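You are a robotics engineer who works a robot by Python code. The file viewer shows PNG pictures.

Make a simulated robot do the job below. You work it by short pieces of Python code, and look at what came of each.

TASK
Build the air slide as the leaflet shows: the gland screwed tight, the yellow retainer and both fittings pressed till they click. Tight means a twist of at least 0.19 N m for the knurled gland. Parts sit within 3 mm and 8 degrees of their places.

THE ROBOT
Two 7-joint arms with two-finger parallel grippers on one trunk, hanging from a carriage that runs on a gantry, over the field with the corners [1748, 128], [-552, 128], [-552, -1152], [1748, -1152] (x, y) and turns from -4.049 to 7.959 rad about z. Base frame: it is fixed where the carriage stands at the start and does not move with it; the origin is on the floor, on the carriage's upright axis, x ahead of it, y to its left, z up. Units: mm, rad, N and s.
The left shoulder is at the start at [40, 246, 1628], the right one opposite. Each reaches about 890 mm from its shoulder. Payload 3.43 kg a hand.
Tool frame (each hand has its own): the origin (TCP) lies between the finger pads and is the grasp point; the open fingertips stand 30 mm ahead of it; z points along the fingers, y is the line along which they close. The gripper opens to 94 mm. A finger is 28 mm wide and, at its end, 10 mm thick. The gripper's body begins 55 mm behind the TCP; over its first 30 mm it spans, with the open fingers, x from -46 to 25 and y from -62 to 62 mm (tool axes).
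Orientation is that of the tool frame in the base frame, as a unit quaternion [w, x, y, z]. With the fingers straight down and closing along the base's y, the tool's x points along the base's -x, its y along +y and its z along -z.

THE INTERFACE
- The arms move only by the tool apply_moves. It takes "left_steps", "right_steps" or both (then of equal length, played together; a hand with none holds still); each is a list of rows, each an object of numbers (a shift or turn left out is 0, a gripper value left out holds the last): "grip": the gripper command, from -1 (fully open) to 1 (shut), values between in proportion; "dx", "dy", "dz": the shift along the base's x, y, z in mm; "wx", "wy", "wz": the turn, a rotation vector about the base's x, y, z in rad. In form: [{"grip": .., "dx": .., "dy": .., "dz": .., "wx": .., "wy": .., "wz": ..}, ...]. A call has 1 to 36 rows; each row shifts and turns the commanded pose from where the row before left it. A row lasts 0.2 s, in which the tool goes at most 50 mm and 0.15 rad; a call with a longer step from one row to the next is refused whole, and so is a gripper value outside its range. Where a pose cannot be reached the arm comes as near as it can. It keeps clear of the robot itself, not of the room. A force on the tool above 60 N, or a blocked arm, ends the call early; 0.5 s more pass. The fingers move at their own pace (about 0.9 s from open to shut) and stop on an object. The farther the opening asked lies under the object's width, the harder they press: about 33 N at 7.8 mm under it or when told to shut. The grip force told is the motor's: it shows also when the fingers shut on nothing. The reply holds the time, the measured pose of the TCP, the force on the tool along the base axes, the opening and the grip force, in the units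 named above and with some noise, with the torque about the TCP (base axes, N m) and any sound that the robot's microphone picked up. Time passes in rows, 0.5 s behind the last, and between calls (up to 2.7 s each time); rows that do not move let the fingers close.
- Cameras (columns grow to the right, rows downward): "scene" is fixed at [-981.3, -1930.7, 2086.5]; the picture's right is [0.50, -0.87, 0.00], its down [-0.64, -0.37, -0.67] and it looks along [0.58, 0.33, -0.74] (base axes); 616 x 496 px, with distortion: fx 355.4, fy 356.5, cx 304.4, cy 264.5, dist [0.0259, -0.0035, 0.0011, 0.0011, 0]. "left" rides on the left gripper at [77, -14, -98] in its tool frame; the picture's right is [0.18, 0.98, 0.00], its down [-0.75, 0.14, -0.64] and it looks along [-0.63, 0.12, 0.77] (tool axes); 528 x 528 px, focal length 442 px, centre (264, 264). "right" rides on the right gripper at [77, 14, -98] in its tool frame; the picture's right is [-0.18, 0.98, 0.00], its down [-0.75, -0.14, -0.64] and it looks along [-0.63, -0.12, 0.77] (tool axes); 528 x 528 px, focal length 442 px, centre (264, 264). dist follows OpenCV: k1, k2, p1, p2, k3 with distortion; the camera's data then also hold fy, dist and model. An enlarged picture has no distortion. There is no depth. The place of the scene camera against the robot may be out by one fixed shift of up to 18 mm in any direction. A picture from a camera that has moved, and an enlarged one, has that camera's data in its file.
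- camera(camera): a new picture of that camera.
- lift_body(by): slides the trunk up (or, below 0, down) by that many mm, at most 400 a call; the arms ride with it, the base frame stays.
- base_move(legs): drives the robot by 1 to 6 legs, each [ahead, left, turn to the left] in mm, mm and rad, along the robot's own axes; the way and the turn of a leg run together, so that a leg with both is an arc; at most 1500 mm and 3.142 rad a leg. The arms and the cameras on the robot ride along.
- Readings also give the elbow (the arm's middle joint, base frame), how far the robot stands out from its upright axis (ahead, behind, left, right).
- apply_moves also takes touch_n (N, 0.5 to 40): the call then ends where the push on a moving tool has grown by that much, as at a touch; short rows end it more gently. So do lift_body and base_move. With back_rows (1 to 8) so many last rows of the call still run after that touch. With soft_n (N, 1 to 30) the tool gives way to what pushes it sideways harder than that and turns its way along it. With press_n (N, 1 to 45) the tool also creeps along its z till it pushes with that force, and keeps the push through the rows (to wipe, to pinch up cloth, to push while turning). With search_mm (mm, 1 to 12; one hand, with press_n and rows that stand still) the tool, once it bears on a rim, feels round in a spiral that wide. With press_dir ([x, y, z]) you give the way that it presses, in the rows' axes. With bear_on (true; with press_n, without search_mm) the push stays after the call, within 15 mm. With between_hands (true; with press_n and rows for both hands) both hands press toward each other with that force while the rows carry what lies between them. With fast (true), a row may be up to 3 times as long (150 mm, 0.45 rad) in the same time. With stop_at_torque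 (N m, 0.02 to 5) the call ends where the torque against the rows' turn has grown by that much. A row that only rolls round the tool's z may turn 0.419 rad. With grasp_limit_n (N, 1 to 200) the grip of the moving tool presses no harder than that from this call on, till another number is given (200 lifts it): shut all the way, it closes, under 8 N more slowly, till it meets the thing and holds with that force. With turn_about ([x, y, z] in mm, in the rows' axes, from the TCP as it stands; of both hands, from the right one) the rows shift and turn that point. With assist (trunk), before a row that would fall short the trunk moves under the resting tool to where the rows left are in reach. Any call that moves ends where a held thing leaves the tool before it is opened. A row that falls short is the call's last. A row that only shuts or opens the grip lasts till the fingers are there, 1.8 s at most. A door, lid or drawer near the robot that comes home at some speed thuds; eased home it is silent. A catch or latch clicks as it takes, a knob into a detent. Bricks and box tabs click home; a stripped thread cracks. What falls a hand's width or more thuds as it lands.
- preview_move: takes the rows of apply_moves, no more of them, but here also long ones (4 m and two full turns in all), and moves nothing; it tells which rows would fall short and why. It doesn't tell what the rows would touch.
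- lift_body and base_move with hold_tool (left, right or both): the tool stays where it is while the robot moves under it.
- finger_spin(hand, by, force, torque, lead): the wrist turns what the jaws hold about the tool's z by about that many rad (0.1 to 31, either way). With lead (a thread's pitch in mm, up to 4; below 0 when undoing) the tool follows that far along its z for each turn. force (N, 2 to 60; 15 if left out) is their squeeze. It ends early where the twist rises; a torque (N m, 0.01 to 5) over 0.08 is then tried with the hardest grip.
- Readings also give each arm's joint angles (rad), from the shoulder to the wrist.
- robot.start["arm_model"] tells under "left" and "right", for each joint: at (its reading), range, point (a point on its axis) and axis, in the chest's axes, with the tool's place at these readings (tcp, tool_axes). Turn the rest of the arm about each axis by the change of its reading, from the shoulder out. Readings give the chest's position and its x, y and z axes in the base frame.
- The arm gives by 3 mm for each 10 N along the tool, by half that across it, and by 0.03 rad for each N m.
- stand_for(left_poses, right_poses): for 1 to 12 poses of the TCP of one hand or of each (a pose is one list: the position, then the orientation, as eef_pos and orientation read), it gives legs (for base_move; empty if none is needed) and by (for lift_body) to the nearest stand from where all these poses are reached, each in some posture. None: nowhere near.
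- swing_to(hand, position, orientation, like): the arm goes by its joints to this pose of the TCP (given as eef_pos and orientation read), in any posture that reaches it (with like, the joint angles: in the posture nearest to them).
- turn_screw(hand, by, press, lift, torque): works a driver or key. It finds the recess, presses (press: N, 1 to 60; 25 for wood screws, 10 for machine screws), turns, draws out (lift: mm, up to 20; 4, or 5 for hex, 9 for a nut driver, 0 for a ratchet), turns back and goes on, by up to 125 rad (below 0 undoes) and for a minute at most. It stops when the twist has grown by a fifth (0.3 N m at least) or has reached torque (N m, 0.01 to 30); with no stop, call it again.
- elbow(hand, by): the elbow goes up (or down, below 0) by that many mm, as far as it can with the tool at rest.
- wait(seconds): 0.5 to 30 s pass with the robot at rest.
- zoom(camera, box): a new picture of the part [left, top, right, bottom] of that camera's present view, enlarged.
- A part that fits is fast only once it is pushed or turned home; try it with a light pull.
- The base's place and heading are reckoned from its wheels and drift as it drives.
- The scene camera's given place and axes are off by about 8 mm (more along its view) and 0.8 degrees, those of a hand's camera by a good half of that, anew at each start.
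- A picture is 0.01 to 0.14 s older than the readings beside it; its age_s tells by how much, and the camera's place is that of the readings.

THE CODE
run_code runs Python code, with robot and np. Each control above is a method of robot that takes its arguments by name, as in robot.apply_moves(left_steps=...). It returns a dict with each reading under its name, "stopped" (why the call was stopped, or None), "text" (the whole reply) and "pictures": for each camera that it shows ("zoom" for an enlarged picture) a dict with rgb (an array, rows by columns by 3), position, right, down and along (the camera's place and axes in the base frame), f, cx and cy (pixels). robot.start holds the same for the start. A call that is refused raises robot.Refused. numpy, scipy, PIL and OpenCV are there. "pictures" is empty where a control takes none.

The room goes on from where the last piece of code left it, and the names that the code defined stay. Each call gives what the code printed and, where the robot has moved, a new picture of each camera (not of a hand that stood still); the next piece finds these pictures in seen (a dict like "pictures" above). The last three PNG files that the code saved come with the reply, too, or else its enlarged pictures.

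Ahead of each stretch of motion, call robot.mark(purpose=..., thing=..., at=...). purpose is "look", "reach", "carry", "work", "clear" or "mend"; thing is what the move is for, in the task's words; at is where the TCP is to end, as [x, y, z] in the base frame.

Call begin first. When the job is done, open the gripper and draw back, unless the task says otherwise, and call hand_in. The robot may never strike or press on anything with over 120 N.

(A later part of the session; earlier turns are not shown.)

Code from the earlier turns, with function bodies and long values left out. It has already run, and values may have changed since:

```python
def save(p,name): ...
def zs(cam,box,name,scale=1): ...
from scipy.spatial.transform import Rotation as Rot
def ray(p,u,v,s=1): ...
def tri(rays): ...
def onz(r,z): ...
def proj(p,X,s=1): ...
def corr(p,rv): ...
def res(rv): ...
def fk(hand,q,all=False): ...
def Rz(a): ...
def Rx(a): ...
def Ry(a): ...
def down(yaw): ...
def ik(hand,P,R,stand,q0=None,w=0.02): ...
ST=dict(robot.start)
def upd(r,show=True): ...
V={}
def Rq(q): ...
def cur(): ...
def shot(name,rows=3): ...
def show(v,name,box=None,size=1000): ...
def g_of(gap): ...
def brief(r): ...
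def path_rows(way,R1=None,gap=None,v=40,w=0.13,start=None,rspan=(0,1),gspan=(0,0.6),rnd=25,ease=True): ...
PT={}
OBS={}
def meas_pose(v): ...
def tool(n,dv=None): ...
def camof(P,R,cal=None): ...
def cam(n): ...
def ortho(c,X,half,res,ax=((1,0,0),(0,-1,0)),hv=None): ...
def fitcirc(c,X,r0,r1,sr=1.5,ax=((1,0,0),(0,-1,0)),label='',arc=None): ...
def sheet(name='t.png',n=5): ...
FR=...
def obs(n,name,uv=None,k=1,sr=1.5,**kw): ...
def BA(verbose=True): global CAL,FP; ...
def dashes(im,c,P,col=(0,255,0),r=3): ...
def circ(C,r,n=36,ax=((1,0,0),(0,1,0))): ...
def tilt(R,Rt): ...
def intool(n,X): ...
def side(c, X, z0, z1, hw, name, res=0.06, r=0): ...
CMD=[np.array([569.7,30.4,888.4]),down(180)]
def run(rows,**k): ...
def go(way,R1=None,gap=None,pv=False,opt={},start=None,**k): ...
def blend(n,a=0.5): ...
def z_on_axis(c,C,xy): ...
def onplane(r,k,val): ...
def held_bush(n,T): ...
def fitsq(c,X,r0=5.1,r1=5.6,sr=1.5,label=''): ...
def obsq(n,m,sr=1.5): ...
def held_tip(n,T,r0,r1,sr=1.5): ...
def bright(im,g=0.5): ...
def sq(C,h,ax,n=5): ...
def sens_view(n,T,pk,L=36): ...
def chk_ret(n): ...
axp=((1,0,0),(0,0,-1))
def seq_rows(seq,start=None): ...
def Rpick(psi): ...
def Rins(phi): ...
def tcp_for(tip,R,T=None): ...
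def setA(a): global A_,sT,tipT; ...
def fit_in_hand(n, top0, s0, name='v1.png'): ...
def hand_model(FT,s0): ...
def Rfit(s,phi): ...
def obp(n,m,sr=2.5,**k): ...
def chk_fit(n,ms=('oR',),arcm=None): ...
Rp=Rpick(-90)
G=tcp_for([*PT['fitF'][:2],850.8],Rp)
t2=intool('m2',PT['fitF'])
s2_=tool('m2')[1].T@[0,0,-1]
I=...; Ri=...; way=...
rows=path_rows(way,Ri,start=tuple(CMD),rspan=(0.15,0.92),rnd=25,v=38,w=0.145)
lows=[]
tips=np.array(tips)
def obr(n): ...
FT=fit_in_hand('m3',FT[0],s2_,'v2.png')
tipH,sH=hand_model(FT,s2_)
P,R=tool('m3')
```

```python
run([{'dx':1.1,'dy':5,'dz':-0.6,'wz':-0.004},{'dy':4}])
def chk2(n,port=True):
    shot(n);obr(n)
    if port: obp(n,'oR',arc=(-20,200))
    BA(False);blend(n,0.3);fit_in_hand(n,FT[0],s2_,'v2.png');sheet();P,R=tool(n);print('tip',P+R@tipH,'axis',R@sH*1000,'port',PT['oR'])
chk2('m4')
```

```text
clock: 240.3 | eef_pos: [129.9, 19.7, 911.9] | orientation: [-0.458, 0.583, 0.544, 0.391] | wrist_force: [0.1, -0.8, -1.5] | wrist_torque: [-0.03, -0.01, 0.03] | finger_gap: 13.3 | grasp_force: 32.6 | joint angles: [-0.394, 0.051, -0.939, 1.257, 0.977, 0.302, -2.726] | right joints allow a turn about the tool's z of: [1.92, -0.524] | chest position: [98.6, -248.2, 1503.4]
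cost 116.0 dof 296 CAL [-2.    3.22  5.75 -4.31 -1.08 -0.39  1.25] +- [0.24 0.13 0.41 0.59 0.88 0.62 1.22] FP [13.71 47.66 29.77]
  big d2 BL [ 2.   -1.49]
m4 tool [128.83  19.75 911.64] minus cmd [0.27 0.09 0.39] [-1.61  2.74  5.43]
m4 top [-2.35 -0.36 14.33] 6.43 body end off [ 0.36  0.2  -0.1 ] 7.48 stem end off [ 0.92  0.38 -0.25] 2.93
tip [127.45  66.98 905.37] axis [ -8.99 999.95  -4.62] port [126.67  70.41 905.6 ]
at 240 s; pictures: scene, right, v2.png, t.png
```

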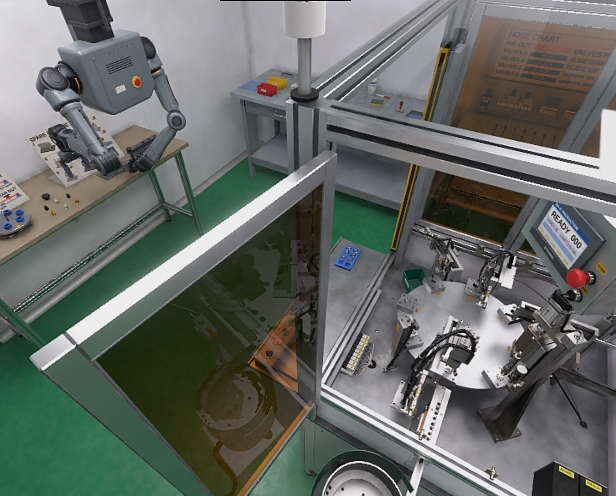

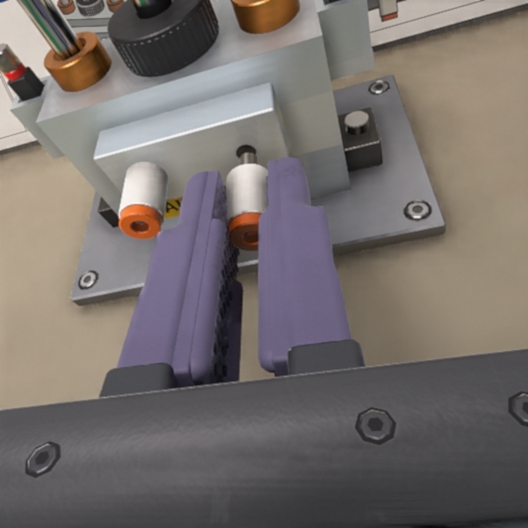

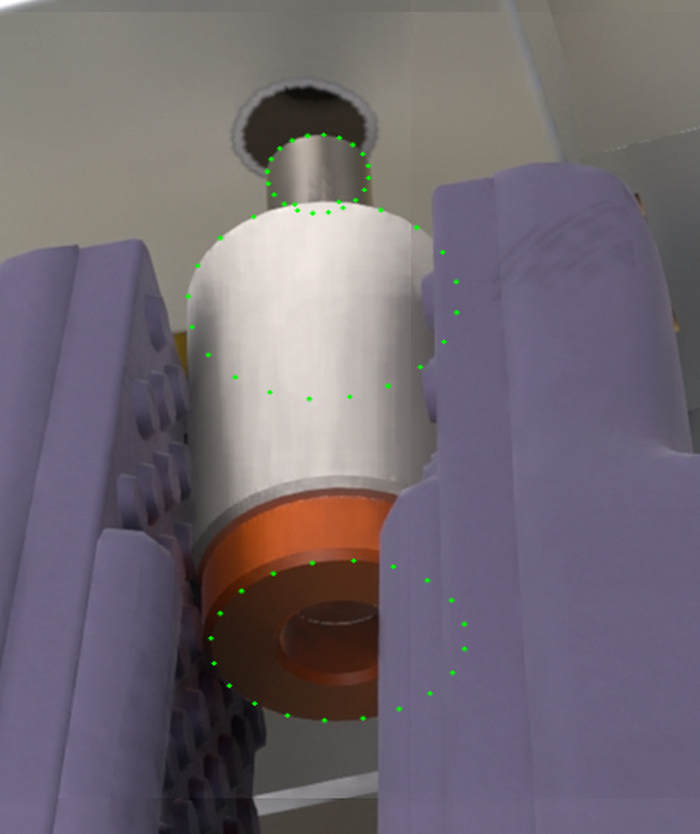

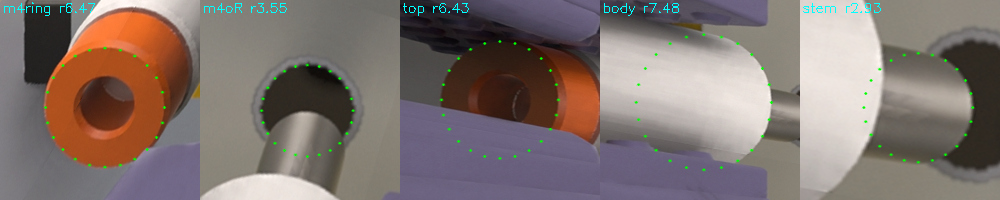

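```python
robot.mark(purpose='work',thing='second fitting (press till it clicks)',at=[128.2,35,911.2])
r=run([{'dy':1.5,'dx':-0.6,'dz':-0.1}]+[{'dy':1.6}]*9,touch_n=8)
y=ST['right_eef_pos'][1];print('went',y-19.75)
if y-19.75>8.5 and 'snap' not in r['text']:
    r=run([{'dy':1.5,'dz':-0.1}]*7,touch_n=22)
chk2('m5',False)
```

```text
clock: 243.1 | eef_pos: [128.5, 31.4, 910.9] | orientation: [-0.456, 0.584, 0.545, 0.393] | wrist_force: [-0.3, -2.6, 0.1] | wrist_torque: [-0.07, -0.04, 0.01] | finger_gap: 13.3 | grasp_force: 33.1 | joint angles: [-0.374, 0.042, -0.934, 1.246, 0.972, 0.29, -2.73] | right joints allow a turn about the tool's z of: [1.92, -0.524] | chest position: [98.5, -248.5, 1503.4] | stopped in row 10 (right hand): the force on the tool changed by as much as was asked; the commanded pose now lies on the row's line, as far along as the tool got
went 11.649999999999999
clock: 244.8 | eef_pos: [127.7, 35.6, 910.7] | orientation: [-0.456, 0.584, 0.545, 0.393] | wrist_force: [0.5, -11.1, 3.3] | wrist_torque: [0.09, -0.01, 0.01] | finger_gap: 13.3 | grasp_force: 33.0 | joint angles: [-0.363, 0.04, -0.93, 1.243, 0.967, 0.283, -2.731] | right joints allow a turn about the tool's z of: [1.745, -0.524] | chest position: [98.6, -250.0, 1503.5] | heard: snap
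cost 117.2 dof 298 CAL [-2.    3.23  5.65 -4.31 -1.08 -0.37  1.26] +- [0.24 0.13 0.4  0.59 0.88 0.62 1.22] FP [13.71 47.66 29.67]
m5 tool [127.75  34.97 910.89] minus cmd [-0.75 -6.93  0.69] [ 1.61 -0.67  0.11]
m5 top [-2.38 -0.32 14.34] 6.49 body end off [ 0.2   0.13 -0.05] 7.53 stem end off [ 0.67 -0.35 -0.18] 3.1
tip [126.58  82.19 904.59] axis [ -5.05 999.97  -5.4 ] port [126.74  70.45 905.52]
at 245 s; pictures: scene, right, v2.png, t.png
```

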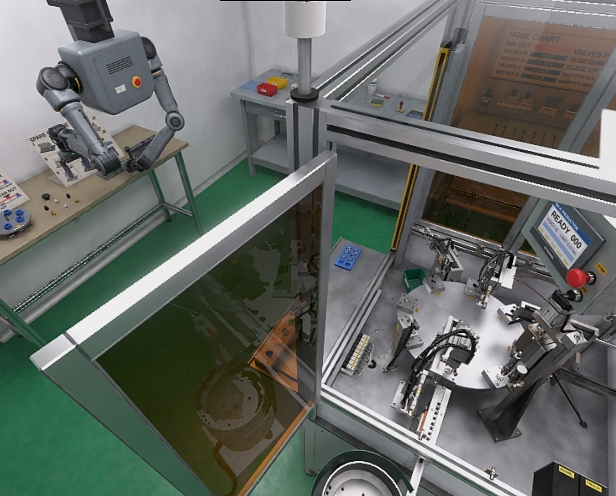

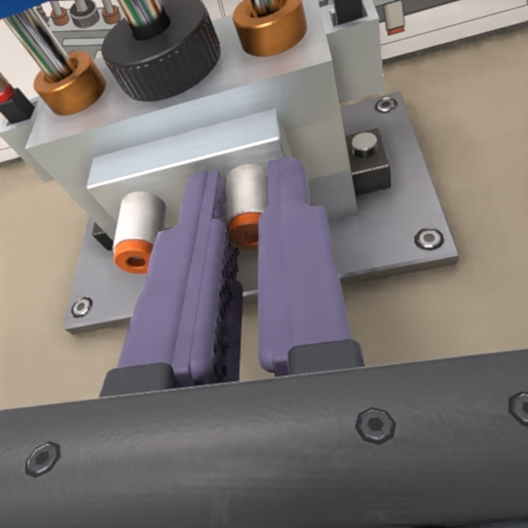

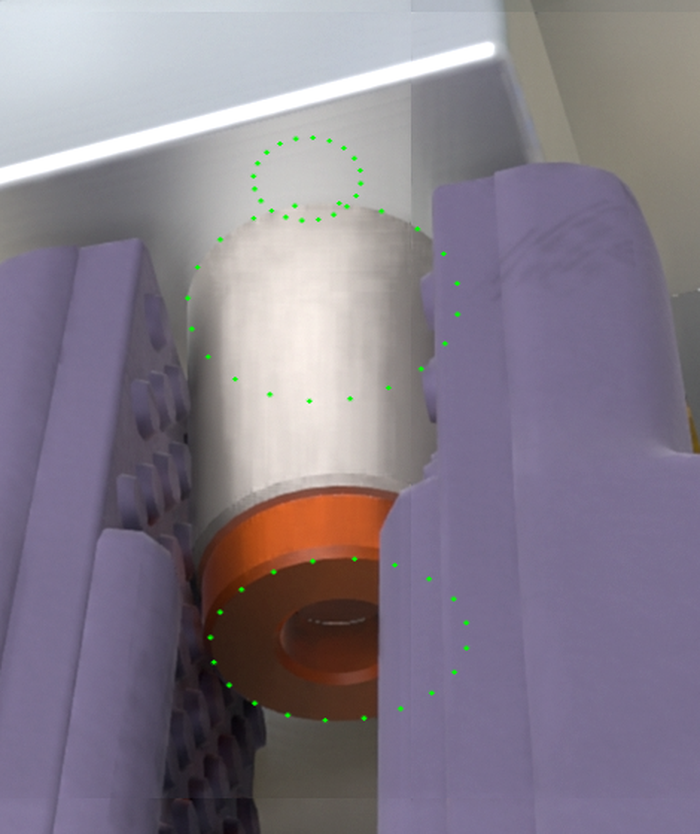

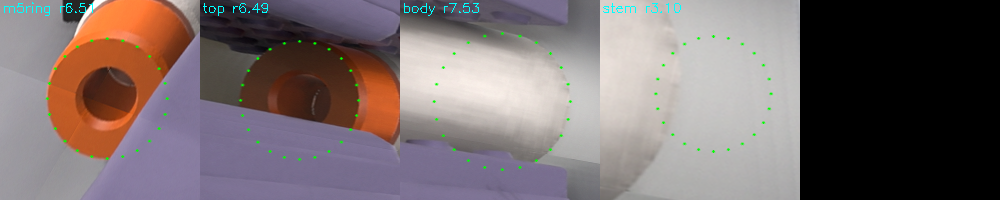

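```python
r=run([{'dy':-3,'dz':0.2},{'dy':-3},{'dy':-2.5},{'dy':-1.8},{},{}])
assert ST['right_eef_pos'][1]>33.8
robot.mark(purpose='clear',thing='second fitting',at=[120,-60,1030])
run([{'grip':g_of(24)}]);CMD[:]=cur()
shot('m6')
go([CMD[0]+[0,-55,6],(120,-60,1030)],None,gap=90,gspan=(0.4,1),rnd=22,v=25)
shot('m7');show(V['m7'],'v1.png',(400,0,1700,1100),1100)
p=zs('scene',[0,80,200,260],'z0.png',1.5)
```

```text
clock: 246.0 | eef_pos: [127.7, 35.6, 910.8] | orientation: [-0.456, 0.584, 0.544, 0.393] | wrist_force: [-1.2, 4.4, -2.3] | mean force: [-1.43, 4.44, -2.24] | wrist_torque: [-0.06, 0.03, 0.05] | finger_gap: 13.3 | grasp_force: 32.8 | joint angles: [-0.368, 0.042, -0.932, 1.243, 0.967, 0.284, -2.73] | right joints allow a turn about the tool's z of: [1.92, -0.524] | chest position: [99.2, -247.8, 1503.0]
clock: 247.4 | eef_pos: [129.8, 33.7, 911.2] | orientation: [-0.456, 0.584, 0.544, 0.393] | wrist_force: [-0.7, 0.2, 0.2] | mean force: [-0.63, 0.74, -0.3] | wrist_torque: [0.0, -0.01, -0.02] | finger_gap: 23.7 | grasp_force: 0.0 | joint angles: [-0.368, 0.042, -0.932, 1.243, 0.969, 0.284, -2.728] | right joints allow a turn about the tool's z of: [1.745, -0.524] | chest position: [98.5, -248.0, 1502.7]
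clock: 249.6 | eef_pos: [119.9, -62.2, 1030.0] | orientation: [-0.457, 0.582, 0.545, 0.394] | wrist_force: [-0.8, -1.4, -0.3] | wrist_torque: [0.0, -0.03, 0.02] | finger_gap: 89.9 | grasp_force: 0.1 | joint angles: [-0.613, 0.195, -1.131, 1.737, 1.131, 0.265, -3.0] | right joints allow a turn about the tool's z of: [4.189, 0.0] | chest position: [98.5, -248.0, 1502.7]
at 250 s; pictures: scene, right, v1.png, z0.png
```

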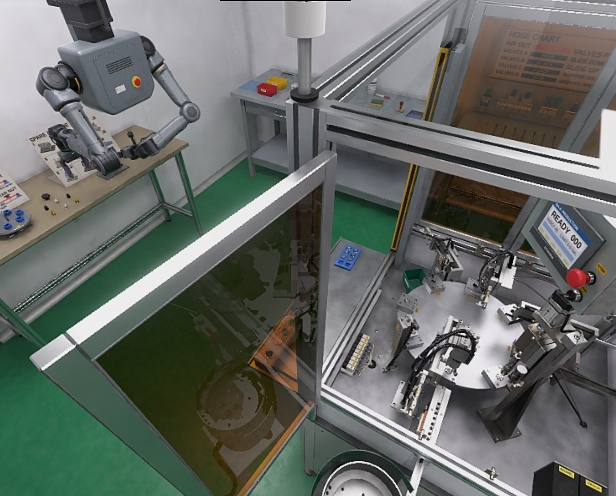

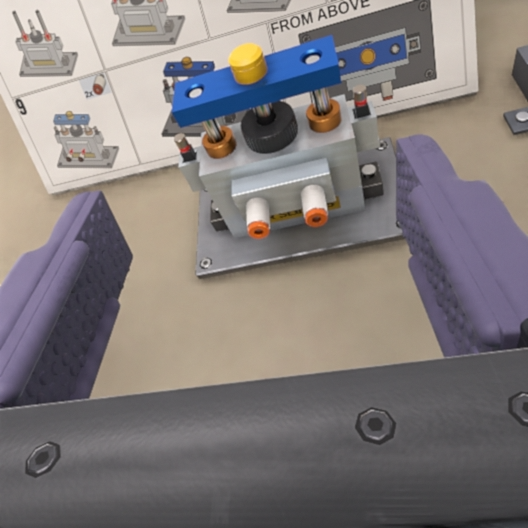

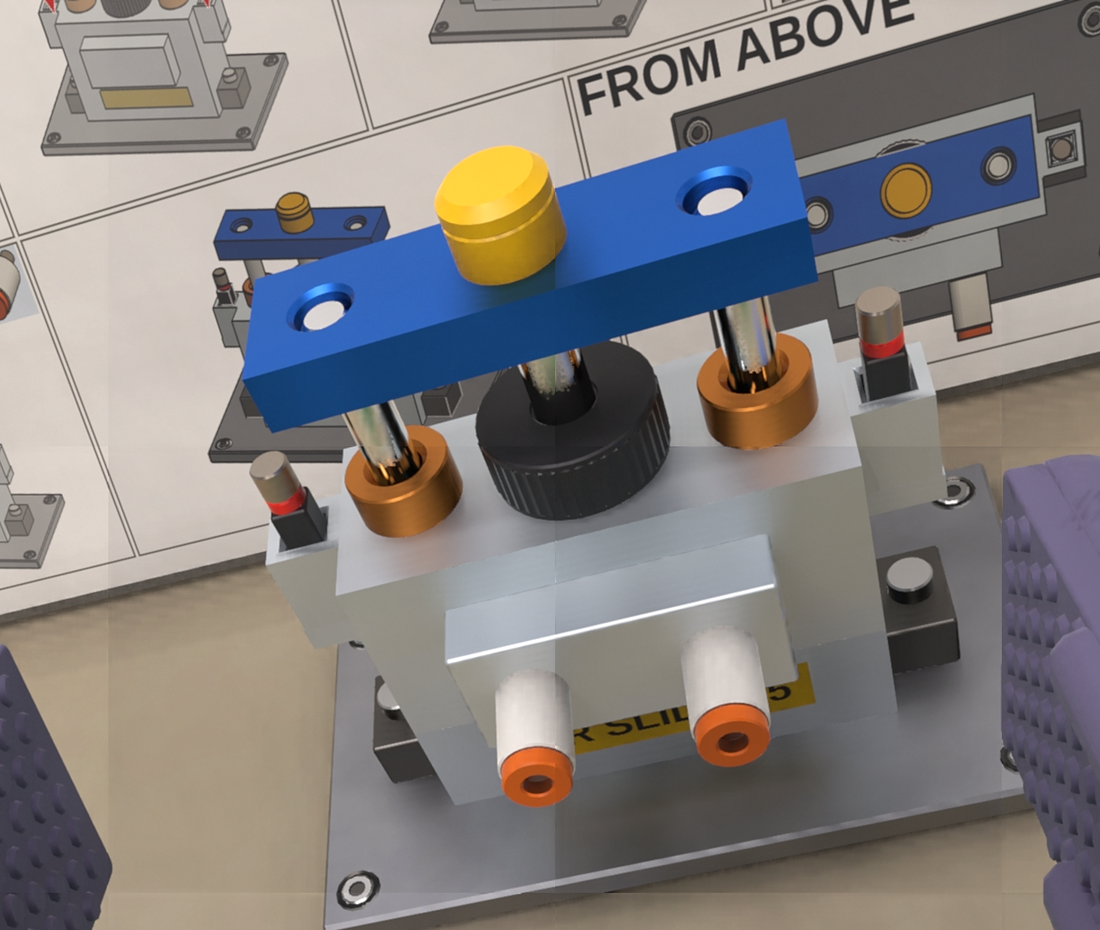

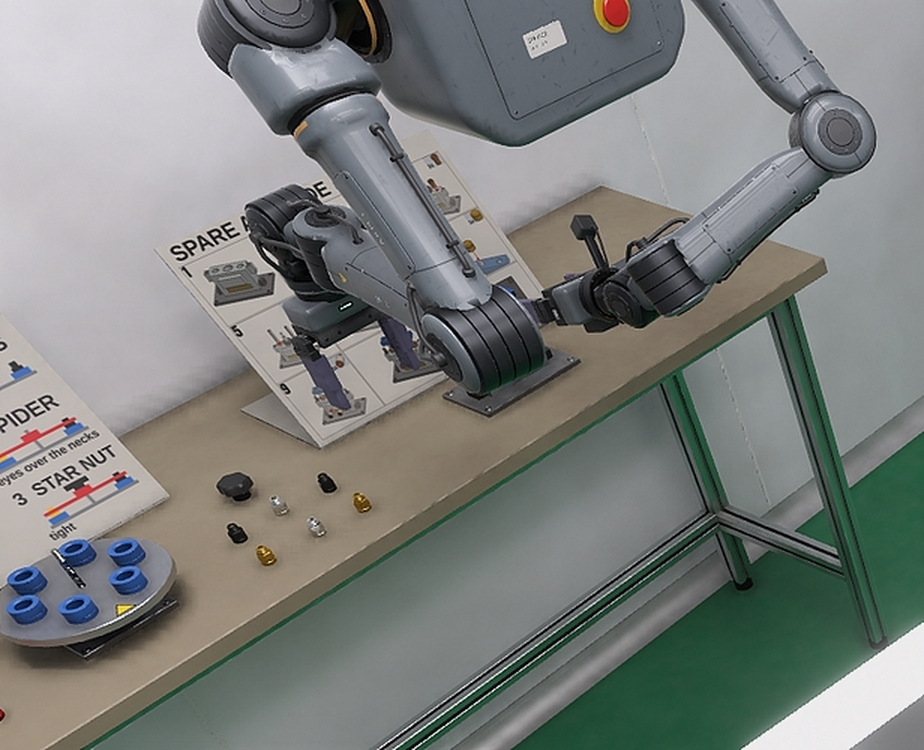

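```python
obr('m7');obs('m7','bs4',sr=2);obs('m7','gl2',arc=(170,380));BA(False);c=cam('m7')
for nm,X,r0,r1,arc in[('retainer',[107.8,107.8,990.4],7.8,8.3,None),('plate L',[71.8,107.8,976.4],6.4,6.8,None),('plate R',[143.7,107.8,976.4],6.4,6.8,None),('rod L',[71.8,107.8,974.4],3.6,4,(-20,200)),('rod R',[143.7,107.8,974.4],3.6,4,(-20,200)),('sensor L',[47.8,107.8,946.5],3.5,3.8,None),('sensor R',[167.6,107.8,946.5],3.5,3.8,None),('bush L',[71.8,107.8,939],10.5,11.1,(170,370)),('bush R',[143.7,107.8,939],10.5,11.1,(170,370))]:
    C,r=fitcirc(c,X,r0,r1,2.5,arc=arc,label=nm);print(nm,z_on_axis(c,C,X),'expected',X)
for x in(88.75,126.75):
    C,r=fitcirc(c,[x,47.2,905.6],6.3,6.8,2,ax=axp);print('ring',C)
sheet()
```

```text
cost 120.8 dof 304 CAL [-1.95  3.26  5.62 -4.08 -1.53 -0.31  1.08] +- [0.23 0.13 0.34 0.56 0.8  0.6  1.16] FP [13.72 47.67 29.62]
  big d2 BL [ 2.11 -1.51]
retainer [107.94 107.82 990.86] expected [107.8, 107.8, 990.4]
plate L [ 71.86 107.82 976.54] expected [71.8, 107.8, 976.4]
plate R [143.62 107.8  976.89] expected [143.7, 107.8, 976.4]
rod L [ 71.82 107.8  974.85] expected [71.8, 107.8, 974.4]
rod R [144.21 107.81 974.47] expected [143.7, 107.8, 974.4]
sensor L [ 47.89 107.84 947.41] expected [47.8, 107.8, 946.5]
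sensor R [167.98 107.77 947.38] expected [167.6, 107.8, 946.5]
bush L [ 71.97 107.85 939.43] expected [71.8, 107.8, 939]
bush R [143.88 107.8  939.  ] expected [143.7, 107.8, 939]
ring [ 89.02  47.2  905.8 ]
ring [127.19  47.2  905.68]
at 250 s; pictures: t.png
```

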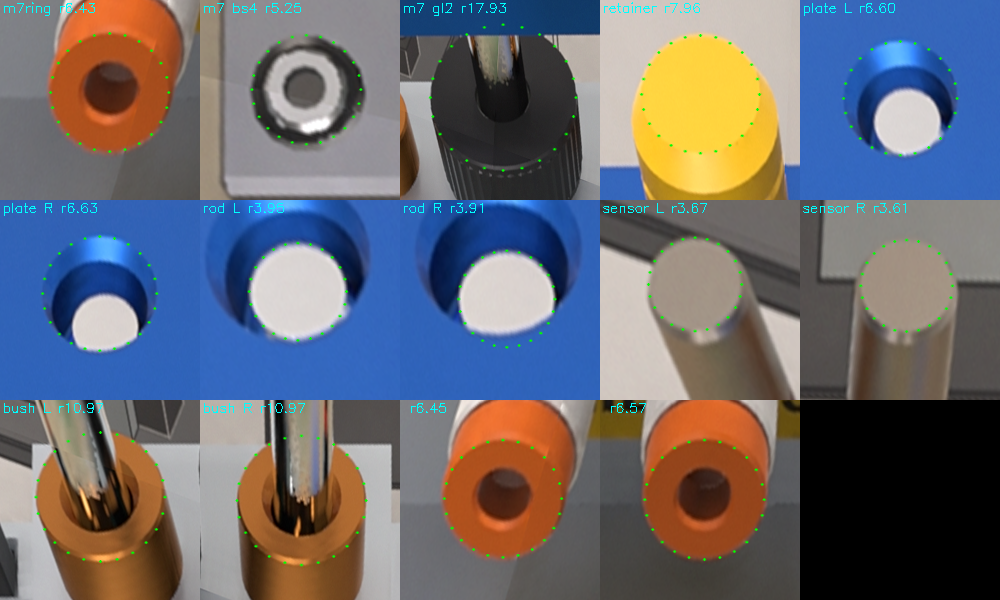

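Request:
hand_in()

```text
Handed in.
```

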